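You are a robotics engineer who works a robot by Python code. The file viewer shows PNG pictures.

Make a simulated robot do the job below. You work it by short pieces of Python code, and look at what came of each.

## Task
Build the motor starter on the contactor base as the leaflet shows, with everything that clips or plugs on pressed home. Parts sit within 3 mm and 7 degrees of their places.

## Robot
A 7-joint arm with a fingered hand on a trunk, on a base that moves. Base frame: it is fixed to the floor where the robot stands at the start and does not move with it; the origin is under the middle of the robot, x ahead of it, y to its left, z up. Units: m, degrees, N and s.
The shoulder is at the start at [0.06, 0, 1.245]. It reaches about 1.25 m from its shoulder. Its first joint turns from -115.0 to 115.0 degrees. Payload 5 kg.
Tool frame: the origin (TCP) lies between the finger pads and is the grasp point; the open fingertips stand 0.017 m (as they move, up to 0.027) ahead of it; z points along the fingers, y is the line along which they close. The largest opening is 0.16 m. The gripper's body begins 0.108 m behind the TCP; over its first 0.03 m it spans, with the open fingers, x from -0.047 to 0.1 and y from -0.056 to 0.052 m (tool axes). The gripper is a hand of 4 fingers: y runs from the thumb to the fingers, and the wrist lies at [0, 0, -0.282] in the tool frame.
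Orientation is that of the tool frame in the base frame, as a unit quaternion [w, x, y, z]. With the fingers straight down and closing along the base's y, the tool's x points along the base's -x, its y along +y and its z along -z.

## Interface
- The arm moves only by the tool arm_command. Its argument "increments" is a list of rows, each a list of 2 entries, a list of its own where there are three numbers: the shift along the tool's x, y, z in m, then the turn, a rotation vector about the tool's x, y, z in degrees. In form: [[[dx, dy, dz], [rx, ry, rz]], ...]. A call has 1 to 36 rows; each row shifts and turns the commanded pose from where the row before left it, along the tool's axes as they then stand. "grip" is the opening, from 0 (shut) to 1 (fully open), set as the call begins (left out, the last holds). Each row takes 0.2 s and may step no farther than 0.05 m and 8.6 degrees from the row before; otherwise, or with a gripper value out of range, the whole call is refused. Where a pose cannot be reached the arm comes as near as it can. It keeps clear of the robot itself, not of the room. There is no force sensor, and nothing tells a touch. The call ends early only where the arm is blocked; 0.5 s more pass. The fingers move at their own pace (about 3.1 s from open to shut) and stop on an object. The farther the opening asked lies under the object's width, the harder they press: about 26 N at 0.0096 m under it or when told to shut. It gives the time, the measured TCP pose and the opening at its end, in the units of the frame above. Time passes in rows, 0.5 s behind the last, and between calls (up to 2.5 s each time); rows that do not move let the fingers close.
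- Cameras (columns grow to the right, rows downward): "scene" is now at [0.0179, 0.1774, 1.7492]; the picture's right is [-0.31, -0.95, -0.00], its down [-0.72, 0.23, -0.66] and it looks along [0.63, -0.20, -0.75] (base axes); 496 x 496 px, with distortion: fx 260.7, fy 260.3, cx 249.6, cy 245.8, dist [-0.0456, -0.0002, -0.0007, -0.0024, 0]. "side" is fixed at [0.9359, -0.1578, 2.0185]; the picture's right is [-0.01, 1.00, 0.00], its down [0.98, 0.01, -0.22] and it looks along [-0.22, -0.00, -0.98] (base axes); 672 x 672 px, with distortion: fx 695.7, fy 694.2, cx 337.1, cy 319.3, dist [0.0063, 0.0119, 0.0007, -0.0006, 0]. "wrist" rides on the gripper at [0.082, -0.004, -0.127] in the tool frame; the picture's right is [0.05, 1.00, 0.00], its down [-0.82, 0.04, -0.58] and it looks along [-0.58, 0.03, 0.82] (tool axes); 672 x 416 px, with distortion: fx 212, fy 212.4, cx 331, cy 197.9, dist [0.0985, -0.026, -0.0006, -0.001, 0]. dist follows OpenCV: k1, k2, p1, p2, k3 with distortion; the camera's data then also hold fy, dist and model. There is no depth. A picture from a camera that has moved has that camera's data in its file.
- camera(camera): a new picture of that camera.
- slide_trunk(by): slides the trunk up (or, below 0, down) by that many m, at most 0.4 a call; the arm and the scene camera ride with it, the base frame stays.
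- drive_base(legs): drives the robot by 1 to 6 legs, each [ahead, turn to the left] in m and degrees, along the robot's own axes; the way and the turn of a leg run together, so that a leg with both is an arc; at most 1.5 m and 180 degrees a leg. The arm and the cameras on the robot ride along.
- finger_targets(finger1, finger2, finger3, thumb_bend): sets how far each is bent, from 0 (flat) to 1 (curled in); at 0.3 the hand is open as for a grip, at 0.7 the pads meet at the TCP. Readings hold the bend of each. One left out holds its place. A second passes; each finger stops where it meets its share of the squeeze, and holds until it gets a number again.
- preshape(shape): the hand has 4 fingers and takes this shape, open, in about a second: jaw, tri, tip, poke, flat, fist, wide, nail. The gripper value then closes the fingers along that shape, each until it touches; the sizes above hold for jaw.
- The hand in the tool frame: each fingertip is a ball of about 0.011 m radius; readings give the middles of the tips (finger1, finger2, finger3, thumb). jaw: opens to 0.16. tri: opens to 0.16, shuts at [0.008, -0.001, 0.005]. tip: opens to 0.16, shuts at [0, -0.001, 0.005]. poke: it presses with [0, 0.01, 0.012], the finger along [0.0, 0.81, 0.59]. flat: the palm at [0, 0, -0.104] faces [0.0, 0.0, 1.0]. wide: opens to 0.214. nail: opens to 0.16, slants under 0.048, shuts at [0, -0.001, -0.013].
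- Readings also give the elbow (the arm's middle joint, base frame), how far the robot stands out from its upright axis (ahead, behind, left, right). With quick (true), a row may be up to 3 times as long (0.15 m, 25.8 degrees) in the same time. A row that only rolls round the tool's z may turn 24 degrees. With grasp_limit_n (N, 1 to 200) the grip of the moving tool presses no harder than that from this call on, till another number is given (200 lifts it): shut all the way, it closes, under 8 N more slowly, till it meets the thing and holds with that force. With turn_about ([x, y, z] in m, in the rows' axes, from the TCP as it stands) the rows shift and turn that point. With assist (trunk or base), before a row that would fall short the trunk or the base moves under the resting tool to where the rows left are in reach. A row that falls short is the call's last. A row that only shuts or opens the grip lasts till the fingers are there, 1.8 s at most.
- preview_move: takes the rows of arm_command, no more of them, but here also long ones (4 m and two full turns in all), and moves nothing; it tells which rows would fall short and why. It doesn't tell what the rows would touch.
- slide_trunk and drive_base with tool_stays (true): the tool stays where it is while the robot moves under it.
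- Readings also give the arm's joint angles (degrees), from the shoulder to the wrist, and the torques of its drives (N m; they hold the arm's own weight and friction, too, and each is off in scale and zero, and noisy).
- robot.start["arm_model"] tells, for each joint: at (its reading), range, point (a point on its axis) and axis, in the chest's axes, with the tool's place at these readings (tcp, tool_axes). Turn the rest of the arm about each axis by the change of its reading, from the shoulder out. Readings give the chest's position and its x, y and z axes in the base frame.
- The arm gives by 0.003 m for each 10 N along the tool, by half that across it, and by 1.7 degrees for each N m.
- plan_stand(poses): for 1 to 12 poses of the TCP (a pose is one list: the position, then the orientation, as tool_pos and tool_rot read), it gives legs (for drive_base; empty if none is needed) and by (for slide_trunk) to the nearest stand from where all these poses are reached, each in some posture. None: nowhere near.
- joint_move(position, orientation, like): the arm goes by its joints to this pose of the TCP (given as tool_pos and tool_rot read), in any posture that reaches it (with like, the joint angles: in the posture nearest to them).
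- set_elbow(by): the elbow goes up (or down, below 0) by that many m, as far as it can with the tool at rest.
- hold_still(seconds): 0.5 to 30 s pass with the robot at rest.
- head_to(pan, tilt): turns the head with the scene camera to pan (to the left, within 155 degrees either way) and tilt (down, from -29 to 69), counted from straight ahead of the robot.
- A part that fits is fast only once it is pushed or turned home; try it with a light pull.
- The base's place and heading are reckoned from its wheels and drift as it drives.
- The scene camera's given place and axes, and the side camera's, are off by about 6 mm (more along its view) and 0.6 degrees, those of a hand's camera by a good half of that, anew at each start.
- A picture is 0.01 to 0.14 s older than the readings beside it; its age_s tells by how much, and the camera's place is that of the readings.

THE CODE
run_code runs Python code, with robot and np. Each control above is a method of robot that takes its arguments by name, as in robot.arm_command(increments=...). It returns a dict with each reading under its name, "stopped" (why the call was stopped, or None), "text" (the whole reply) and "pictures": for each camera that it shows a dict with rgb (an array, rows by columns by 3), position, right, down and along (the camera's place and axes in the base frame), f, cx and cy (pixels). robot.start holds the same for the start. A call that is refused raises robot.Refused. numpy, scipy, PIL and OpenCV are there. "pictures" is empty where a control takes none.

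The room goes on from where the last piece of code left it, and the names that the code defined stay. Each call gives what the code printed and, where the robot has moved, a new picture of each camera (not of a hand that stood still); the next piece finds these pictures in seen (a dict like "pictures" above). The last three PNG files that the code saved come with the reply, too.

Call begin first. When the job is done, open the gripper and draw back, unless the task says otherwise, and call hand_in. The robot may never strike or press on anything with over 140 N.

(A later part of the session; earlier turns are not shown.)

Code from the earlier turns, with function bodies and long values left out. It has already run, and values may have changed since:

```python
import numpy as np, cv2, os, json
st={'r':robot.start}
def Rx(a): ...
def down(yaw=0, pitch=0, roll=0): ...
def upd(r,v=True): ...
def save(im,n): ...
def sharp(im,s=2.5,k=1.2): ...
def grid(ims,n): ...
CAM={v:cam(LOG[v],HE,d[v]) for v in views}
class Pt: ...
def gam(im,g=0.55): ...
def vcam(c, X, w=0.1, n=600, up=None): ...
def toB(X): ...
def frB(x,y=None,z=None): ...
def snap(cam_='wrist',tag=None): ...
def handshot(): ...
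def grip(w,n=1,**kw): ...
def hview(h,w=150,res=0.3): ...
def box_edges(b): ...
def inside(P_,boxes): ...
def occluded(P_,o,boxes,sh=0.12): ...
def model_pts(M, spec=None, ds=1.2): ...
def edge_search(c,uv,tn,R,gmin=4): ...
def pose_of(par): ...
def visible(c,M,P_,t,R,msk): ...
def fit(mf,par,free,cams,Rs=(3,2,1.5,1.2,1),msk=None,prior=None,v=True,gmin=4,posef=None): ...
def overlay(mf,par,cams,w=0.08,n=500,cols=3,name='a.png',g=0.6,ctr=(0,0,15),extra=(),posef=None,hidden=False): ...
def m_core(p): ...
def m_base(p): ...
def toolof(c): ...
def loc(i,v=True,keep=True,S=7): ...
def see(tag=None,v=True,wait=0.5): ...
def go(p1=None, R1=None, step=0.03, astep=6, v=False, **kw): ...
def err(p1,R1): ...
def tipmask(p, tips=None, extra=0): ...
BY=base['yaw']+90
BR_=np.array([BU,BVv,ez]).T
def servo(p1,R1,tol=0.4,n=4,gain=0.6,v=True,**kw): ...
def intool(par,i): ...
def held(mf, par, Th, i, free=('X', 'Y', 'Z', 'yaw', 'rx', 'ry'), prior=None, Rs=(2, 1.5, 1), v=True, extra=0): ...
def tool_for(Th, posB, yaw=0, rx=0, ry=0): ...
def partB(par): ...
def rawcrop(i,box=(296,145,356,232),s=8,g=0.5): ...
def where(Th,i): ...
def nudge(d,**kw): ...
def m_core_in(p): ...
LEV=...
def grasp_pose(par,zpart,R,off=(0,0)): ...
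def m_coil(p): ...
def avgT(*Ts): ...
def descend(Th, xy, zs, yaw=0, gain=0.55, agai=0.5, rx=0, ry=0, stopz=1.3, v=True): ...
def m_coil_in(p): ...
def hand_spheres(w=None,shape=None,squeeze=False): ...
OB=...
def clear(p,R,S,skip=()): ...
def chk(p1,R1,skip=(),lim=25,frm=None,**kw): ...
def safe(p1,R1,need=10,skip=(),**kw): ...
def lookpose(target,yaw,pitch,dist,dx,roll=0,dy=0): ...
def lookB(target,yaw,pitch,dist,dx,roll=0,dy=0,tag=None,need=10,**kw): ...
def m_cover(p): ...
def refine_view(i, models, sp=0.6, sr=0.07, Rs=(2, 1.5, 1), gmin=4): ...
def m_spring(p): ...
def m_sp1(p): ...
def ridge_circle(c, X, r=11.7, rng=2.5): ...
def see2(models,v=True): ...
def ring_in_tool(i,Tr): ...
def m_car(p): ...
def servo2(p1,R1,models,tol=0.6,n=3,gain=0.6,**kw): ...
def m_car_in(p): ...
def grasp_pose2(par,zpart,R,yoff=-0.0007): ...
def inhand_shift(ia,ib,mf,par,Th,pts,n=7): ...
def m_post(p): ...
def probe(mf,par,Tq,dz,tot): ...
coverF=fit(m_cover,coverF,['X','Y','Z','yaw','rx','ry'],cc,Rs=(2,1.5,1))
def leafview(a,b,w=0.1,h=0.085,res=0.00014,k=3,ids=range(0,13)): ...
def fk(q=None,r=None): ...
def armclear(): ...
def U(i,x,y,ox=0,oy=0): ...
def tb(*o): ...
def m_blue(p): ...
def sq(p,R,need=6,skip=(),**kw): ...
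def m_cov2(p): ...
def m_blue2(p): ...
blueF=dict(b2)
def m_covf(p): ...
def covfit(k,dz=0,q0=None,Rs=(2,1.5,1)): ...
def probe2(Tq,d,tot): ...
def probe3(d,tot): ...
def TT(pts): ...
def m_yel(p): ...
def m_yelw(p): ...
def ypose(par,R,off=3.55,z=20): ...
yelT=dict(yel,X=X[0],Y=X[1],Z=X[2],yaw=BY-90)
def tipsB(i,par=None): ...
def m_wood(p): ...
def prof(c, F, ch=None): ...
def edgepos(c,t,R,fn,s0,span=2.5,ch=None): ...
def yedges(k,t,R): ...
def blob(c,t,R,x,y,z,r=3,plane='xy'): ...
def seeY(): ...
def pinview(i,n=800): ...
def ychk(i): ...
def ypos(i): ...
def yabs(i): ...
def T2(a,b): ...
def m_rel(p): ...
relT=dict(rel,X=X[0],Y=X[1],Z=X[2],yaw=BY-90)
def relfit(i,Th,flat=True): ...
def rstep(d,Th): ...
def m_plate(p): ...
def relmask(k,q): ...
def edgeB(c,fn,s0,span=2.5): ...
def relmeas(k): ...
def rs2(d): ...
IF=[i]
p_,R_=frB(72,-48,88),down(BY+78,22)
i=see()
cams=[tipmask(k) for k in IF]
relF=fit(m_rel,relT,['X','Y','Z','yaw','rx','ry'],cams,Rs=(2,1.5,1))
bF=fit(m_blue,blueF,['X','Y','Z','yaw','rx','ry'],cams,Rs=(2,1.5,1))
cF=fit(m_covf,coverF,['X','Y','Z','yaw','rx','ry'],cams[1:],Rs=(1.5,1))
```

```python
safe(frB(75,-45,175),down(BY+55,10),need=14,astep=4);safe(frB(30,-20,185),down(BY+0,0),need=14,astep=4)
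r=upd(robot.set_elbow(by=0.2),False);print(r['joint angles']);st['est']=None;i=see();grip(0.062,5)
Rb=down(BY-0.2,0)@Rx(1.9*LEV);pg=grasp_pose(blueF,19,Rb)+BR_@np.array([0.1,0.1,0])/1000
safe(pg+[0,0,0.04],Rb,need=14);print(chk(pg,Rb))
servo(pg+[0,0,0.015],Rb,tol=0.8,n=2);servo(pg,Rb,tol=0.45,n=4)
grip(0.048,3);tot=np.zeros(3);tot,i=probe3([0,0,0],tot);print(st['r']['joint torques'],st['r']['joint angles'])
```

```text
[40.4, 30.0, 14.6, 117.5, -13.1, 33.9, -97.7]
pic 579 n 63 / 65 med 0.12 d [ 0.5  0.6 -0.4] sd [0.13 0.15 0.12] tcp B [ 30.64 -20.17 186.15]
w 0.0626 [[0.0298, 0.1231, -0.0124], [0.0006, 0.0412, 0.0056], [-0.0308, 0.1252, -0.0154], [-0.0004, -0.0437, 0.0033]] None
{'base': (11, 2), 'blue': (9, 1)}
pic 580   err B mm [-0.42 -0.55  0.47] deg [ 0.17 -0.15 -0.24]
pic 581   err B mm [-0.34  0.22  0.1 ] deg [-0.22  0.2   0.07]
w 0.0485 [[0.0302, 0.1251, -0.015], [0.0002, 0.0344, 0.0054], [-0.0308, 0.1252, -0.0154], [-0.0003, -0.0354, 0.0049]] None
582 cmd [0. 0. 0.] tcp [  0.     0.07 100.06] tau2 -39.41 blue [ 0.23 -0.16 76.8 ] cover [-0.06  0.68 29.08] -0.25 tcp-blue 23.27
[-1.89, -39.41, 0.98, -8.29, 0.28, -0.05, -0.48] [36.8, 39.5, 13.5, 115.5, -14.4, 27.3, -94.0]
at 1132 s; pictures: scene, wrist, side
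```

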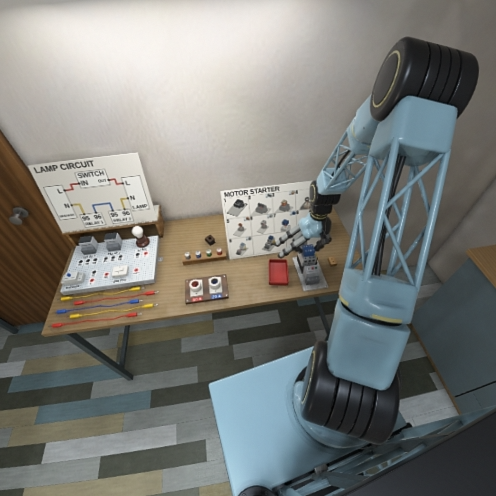

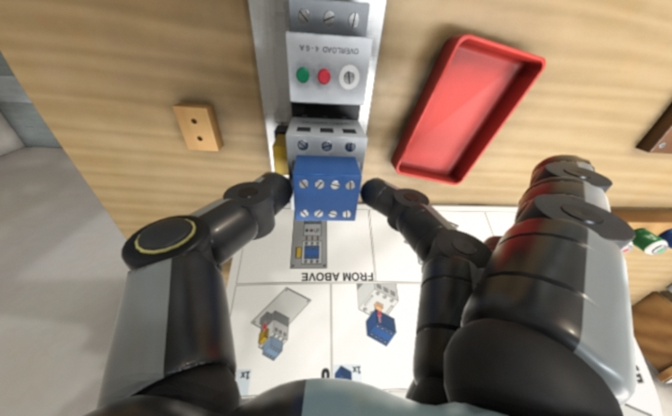

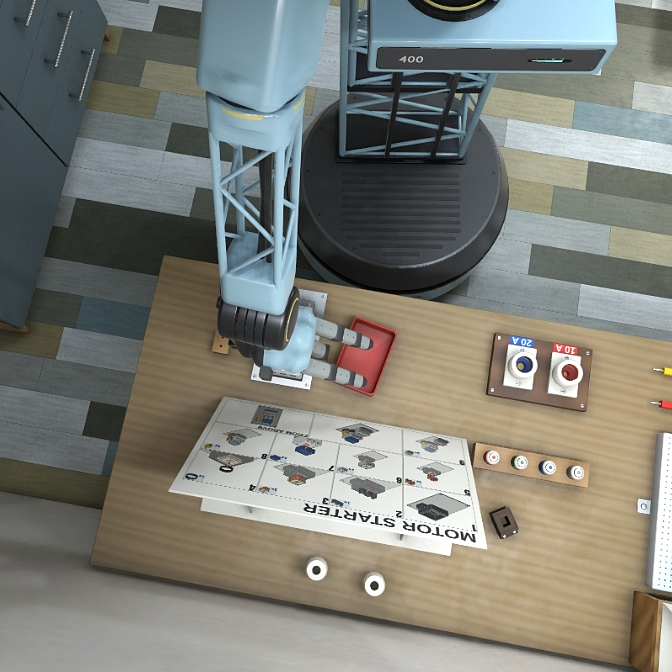

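```python
import inspect
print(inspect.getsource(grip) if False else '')
r=grip(0.066,3)
r=nudge([0,0,60],step=0.015)
print(st['r']['tool_pos'], toB(np.array(st['r']['tool_pos'])), st['r'].get('stopped'))
```

```text
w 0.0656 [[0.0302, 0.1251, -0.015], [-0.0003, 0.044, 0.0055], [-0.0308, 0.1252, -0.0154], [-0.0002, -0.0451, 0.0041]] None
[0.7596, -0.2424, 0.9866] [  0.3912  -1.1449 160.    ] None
at 1134 s; pictures: scene, wrist, side
```

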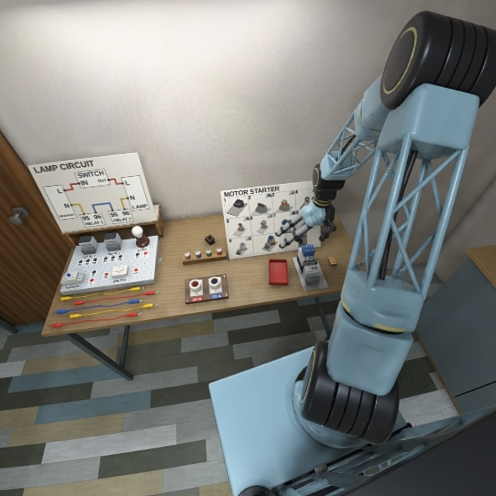

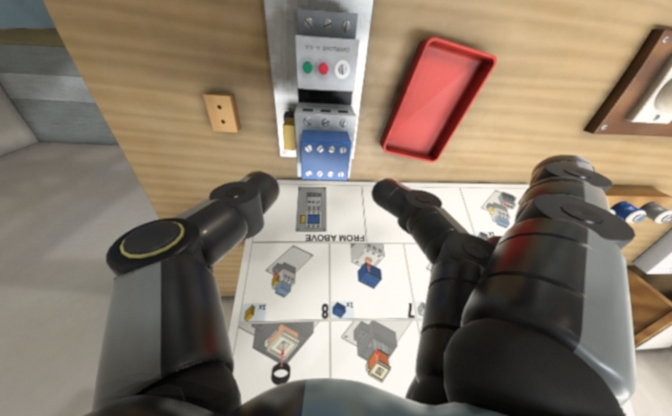

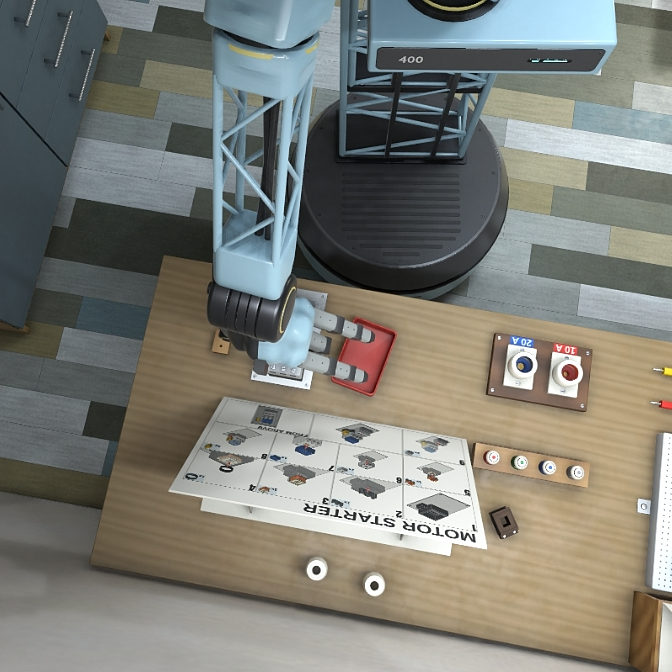

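```python
r=nudge([0,0,40],step=0.015)
try:
    r=safe(frB(60,-100,260),down(BY,0))
except Exception as e:
    print('ERR',repr(e))
print(st['r']['tool_pos'], toB(np.array(st['r']['tool_pos'])), st['r'].get('stopped'))
```

```text
[0.6505, -0.2862, 1.087] [  60.9067 -101.9373  260.4   ] None
at 1137 s; pictures: scene, wrist, side
```

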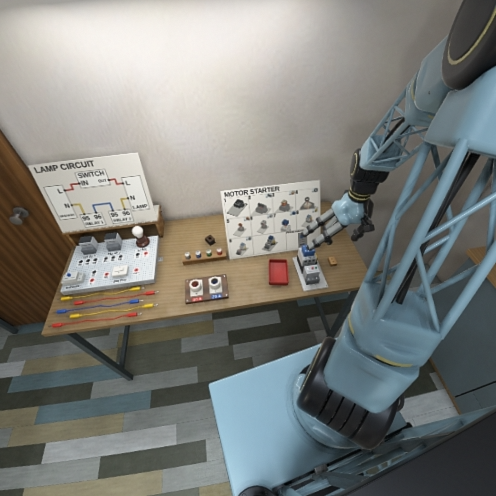

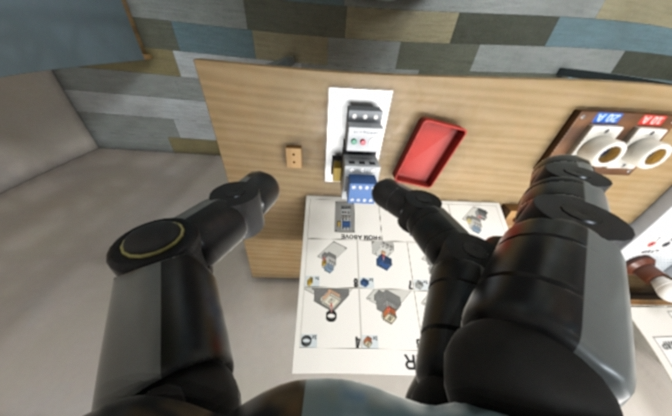

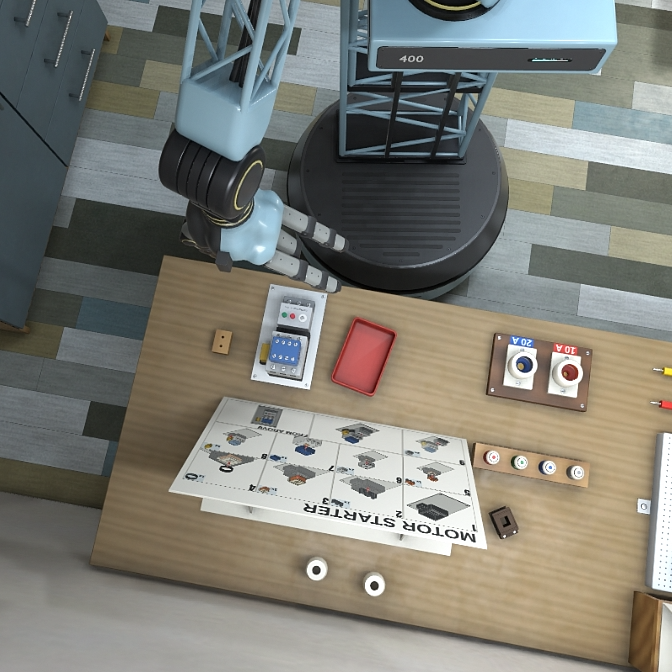

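```python
r=robot.arm_command(increments=[[[0,0,0],[0,0,0]]]*3, grip=1.0)
r=robot.hold_still(seconds=2.0)
print(r['text'][:400])
p=robot.camera(camera='side')['pictures']['side']
from PIL import Image
im=Image.fromarray(p['rgb']).crop((195,265,415,445)).resize((1100,900),Image.LANCZOS)
im.save('final_side.png')
```

```text
t: 1141.1
tool_pos: [0.6506, -0.2864, 1.0871]
tool_rot: [0.002, 0.079, 0.997, 0.001]
gripper_width: 0.1601
shape: tip
bend: [0.01, 0.3, 0.01, 0.3]
fingertips: [[0.0302, 0.1251, -0.015], [-0.0003, 0.0913, 0.0071], [-0.0308, 0.1252, -0.0154], [-0.0006, -0.0929, 0.0042]]
joint angles: [49.5, 17.9, 16.8, 124.9, -7.9, 38.0, -108.0]
joint torques: [-1.96, -29.26, 0.39, -10.1, 0.27, -0.18, -0.44]
elbow:
at 1141 s; pictures: scene, wrist, side, final_side.png
```

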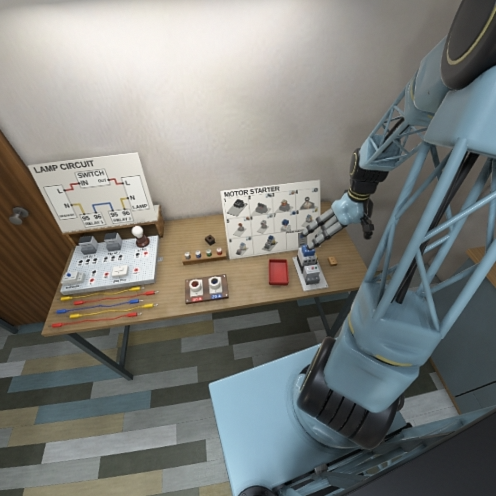

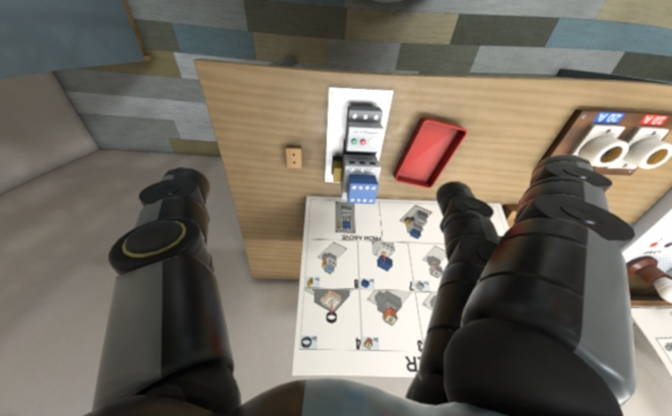

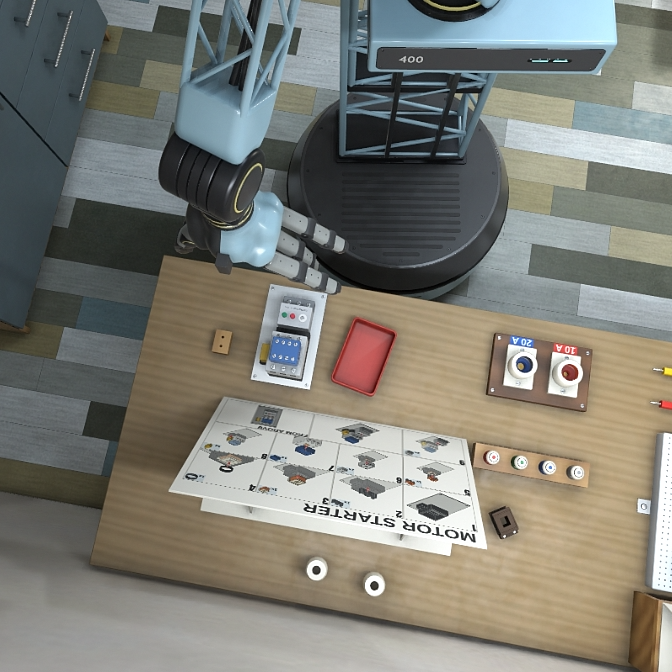

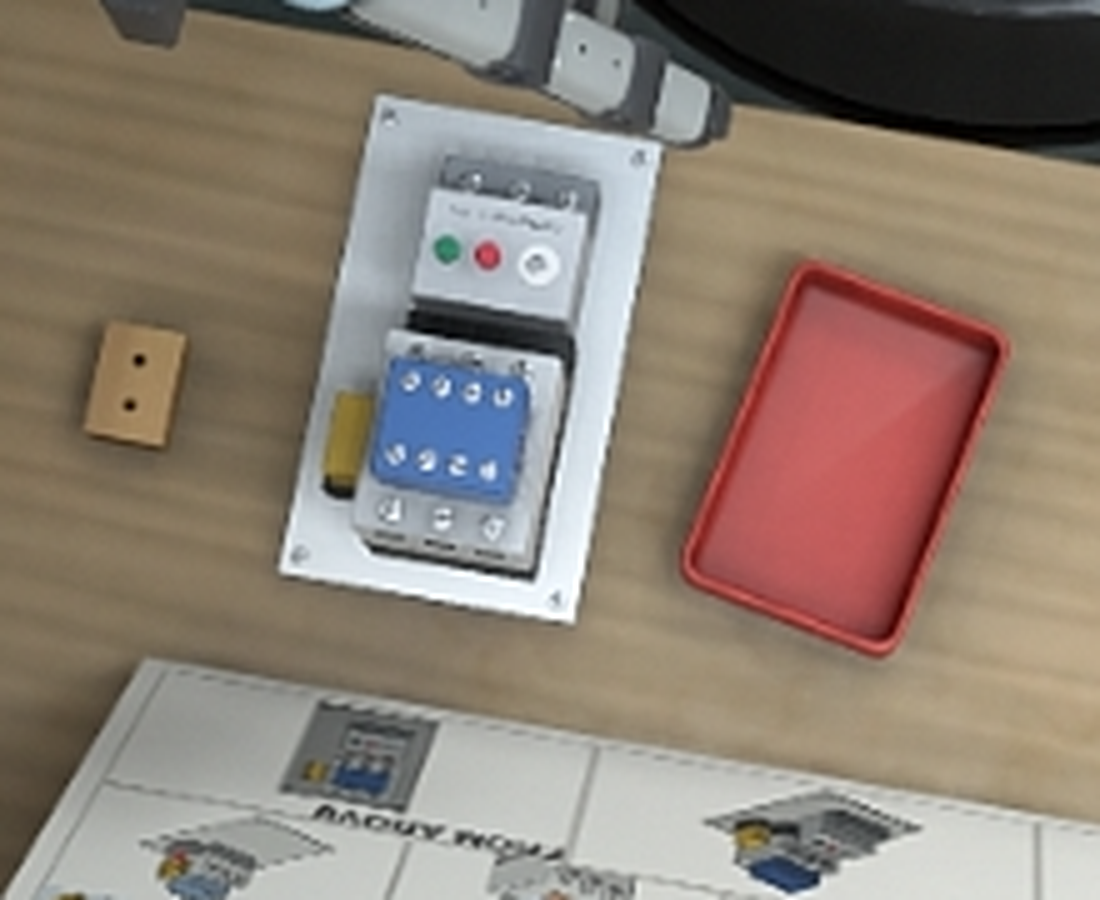

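Request:
hand_in()

```text
Handed in.
```

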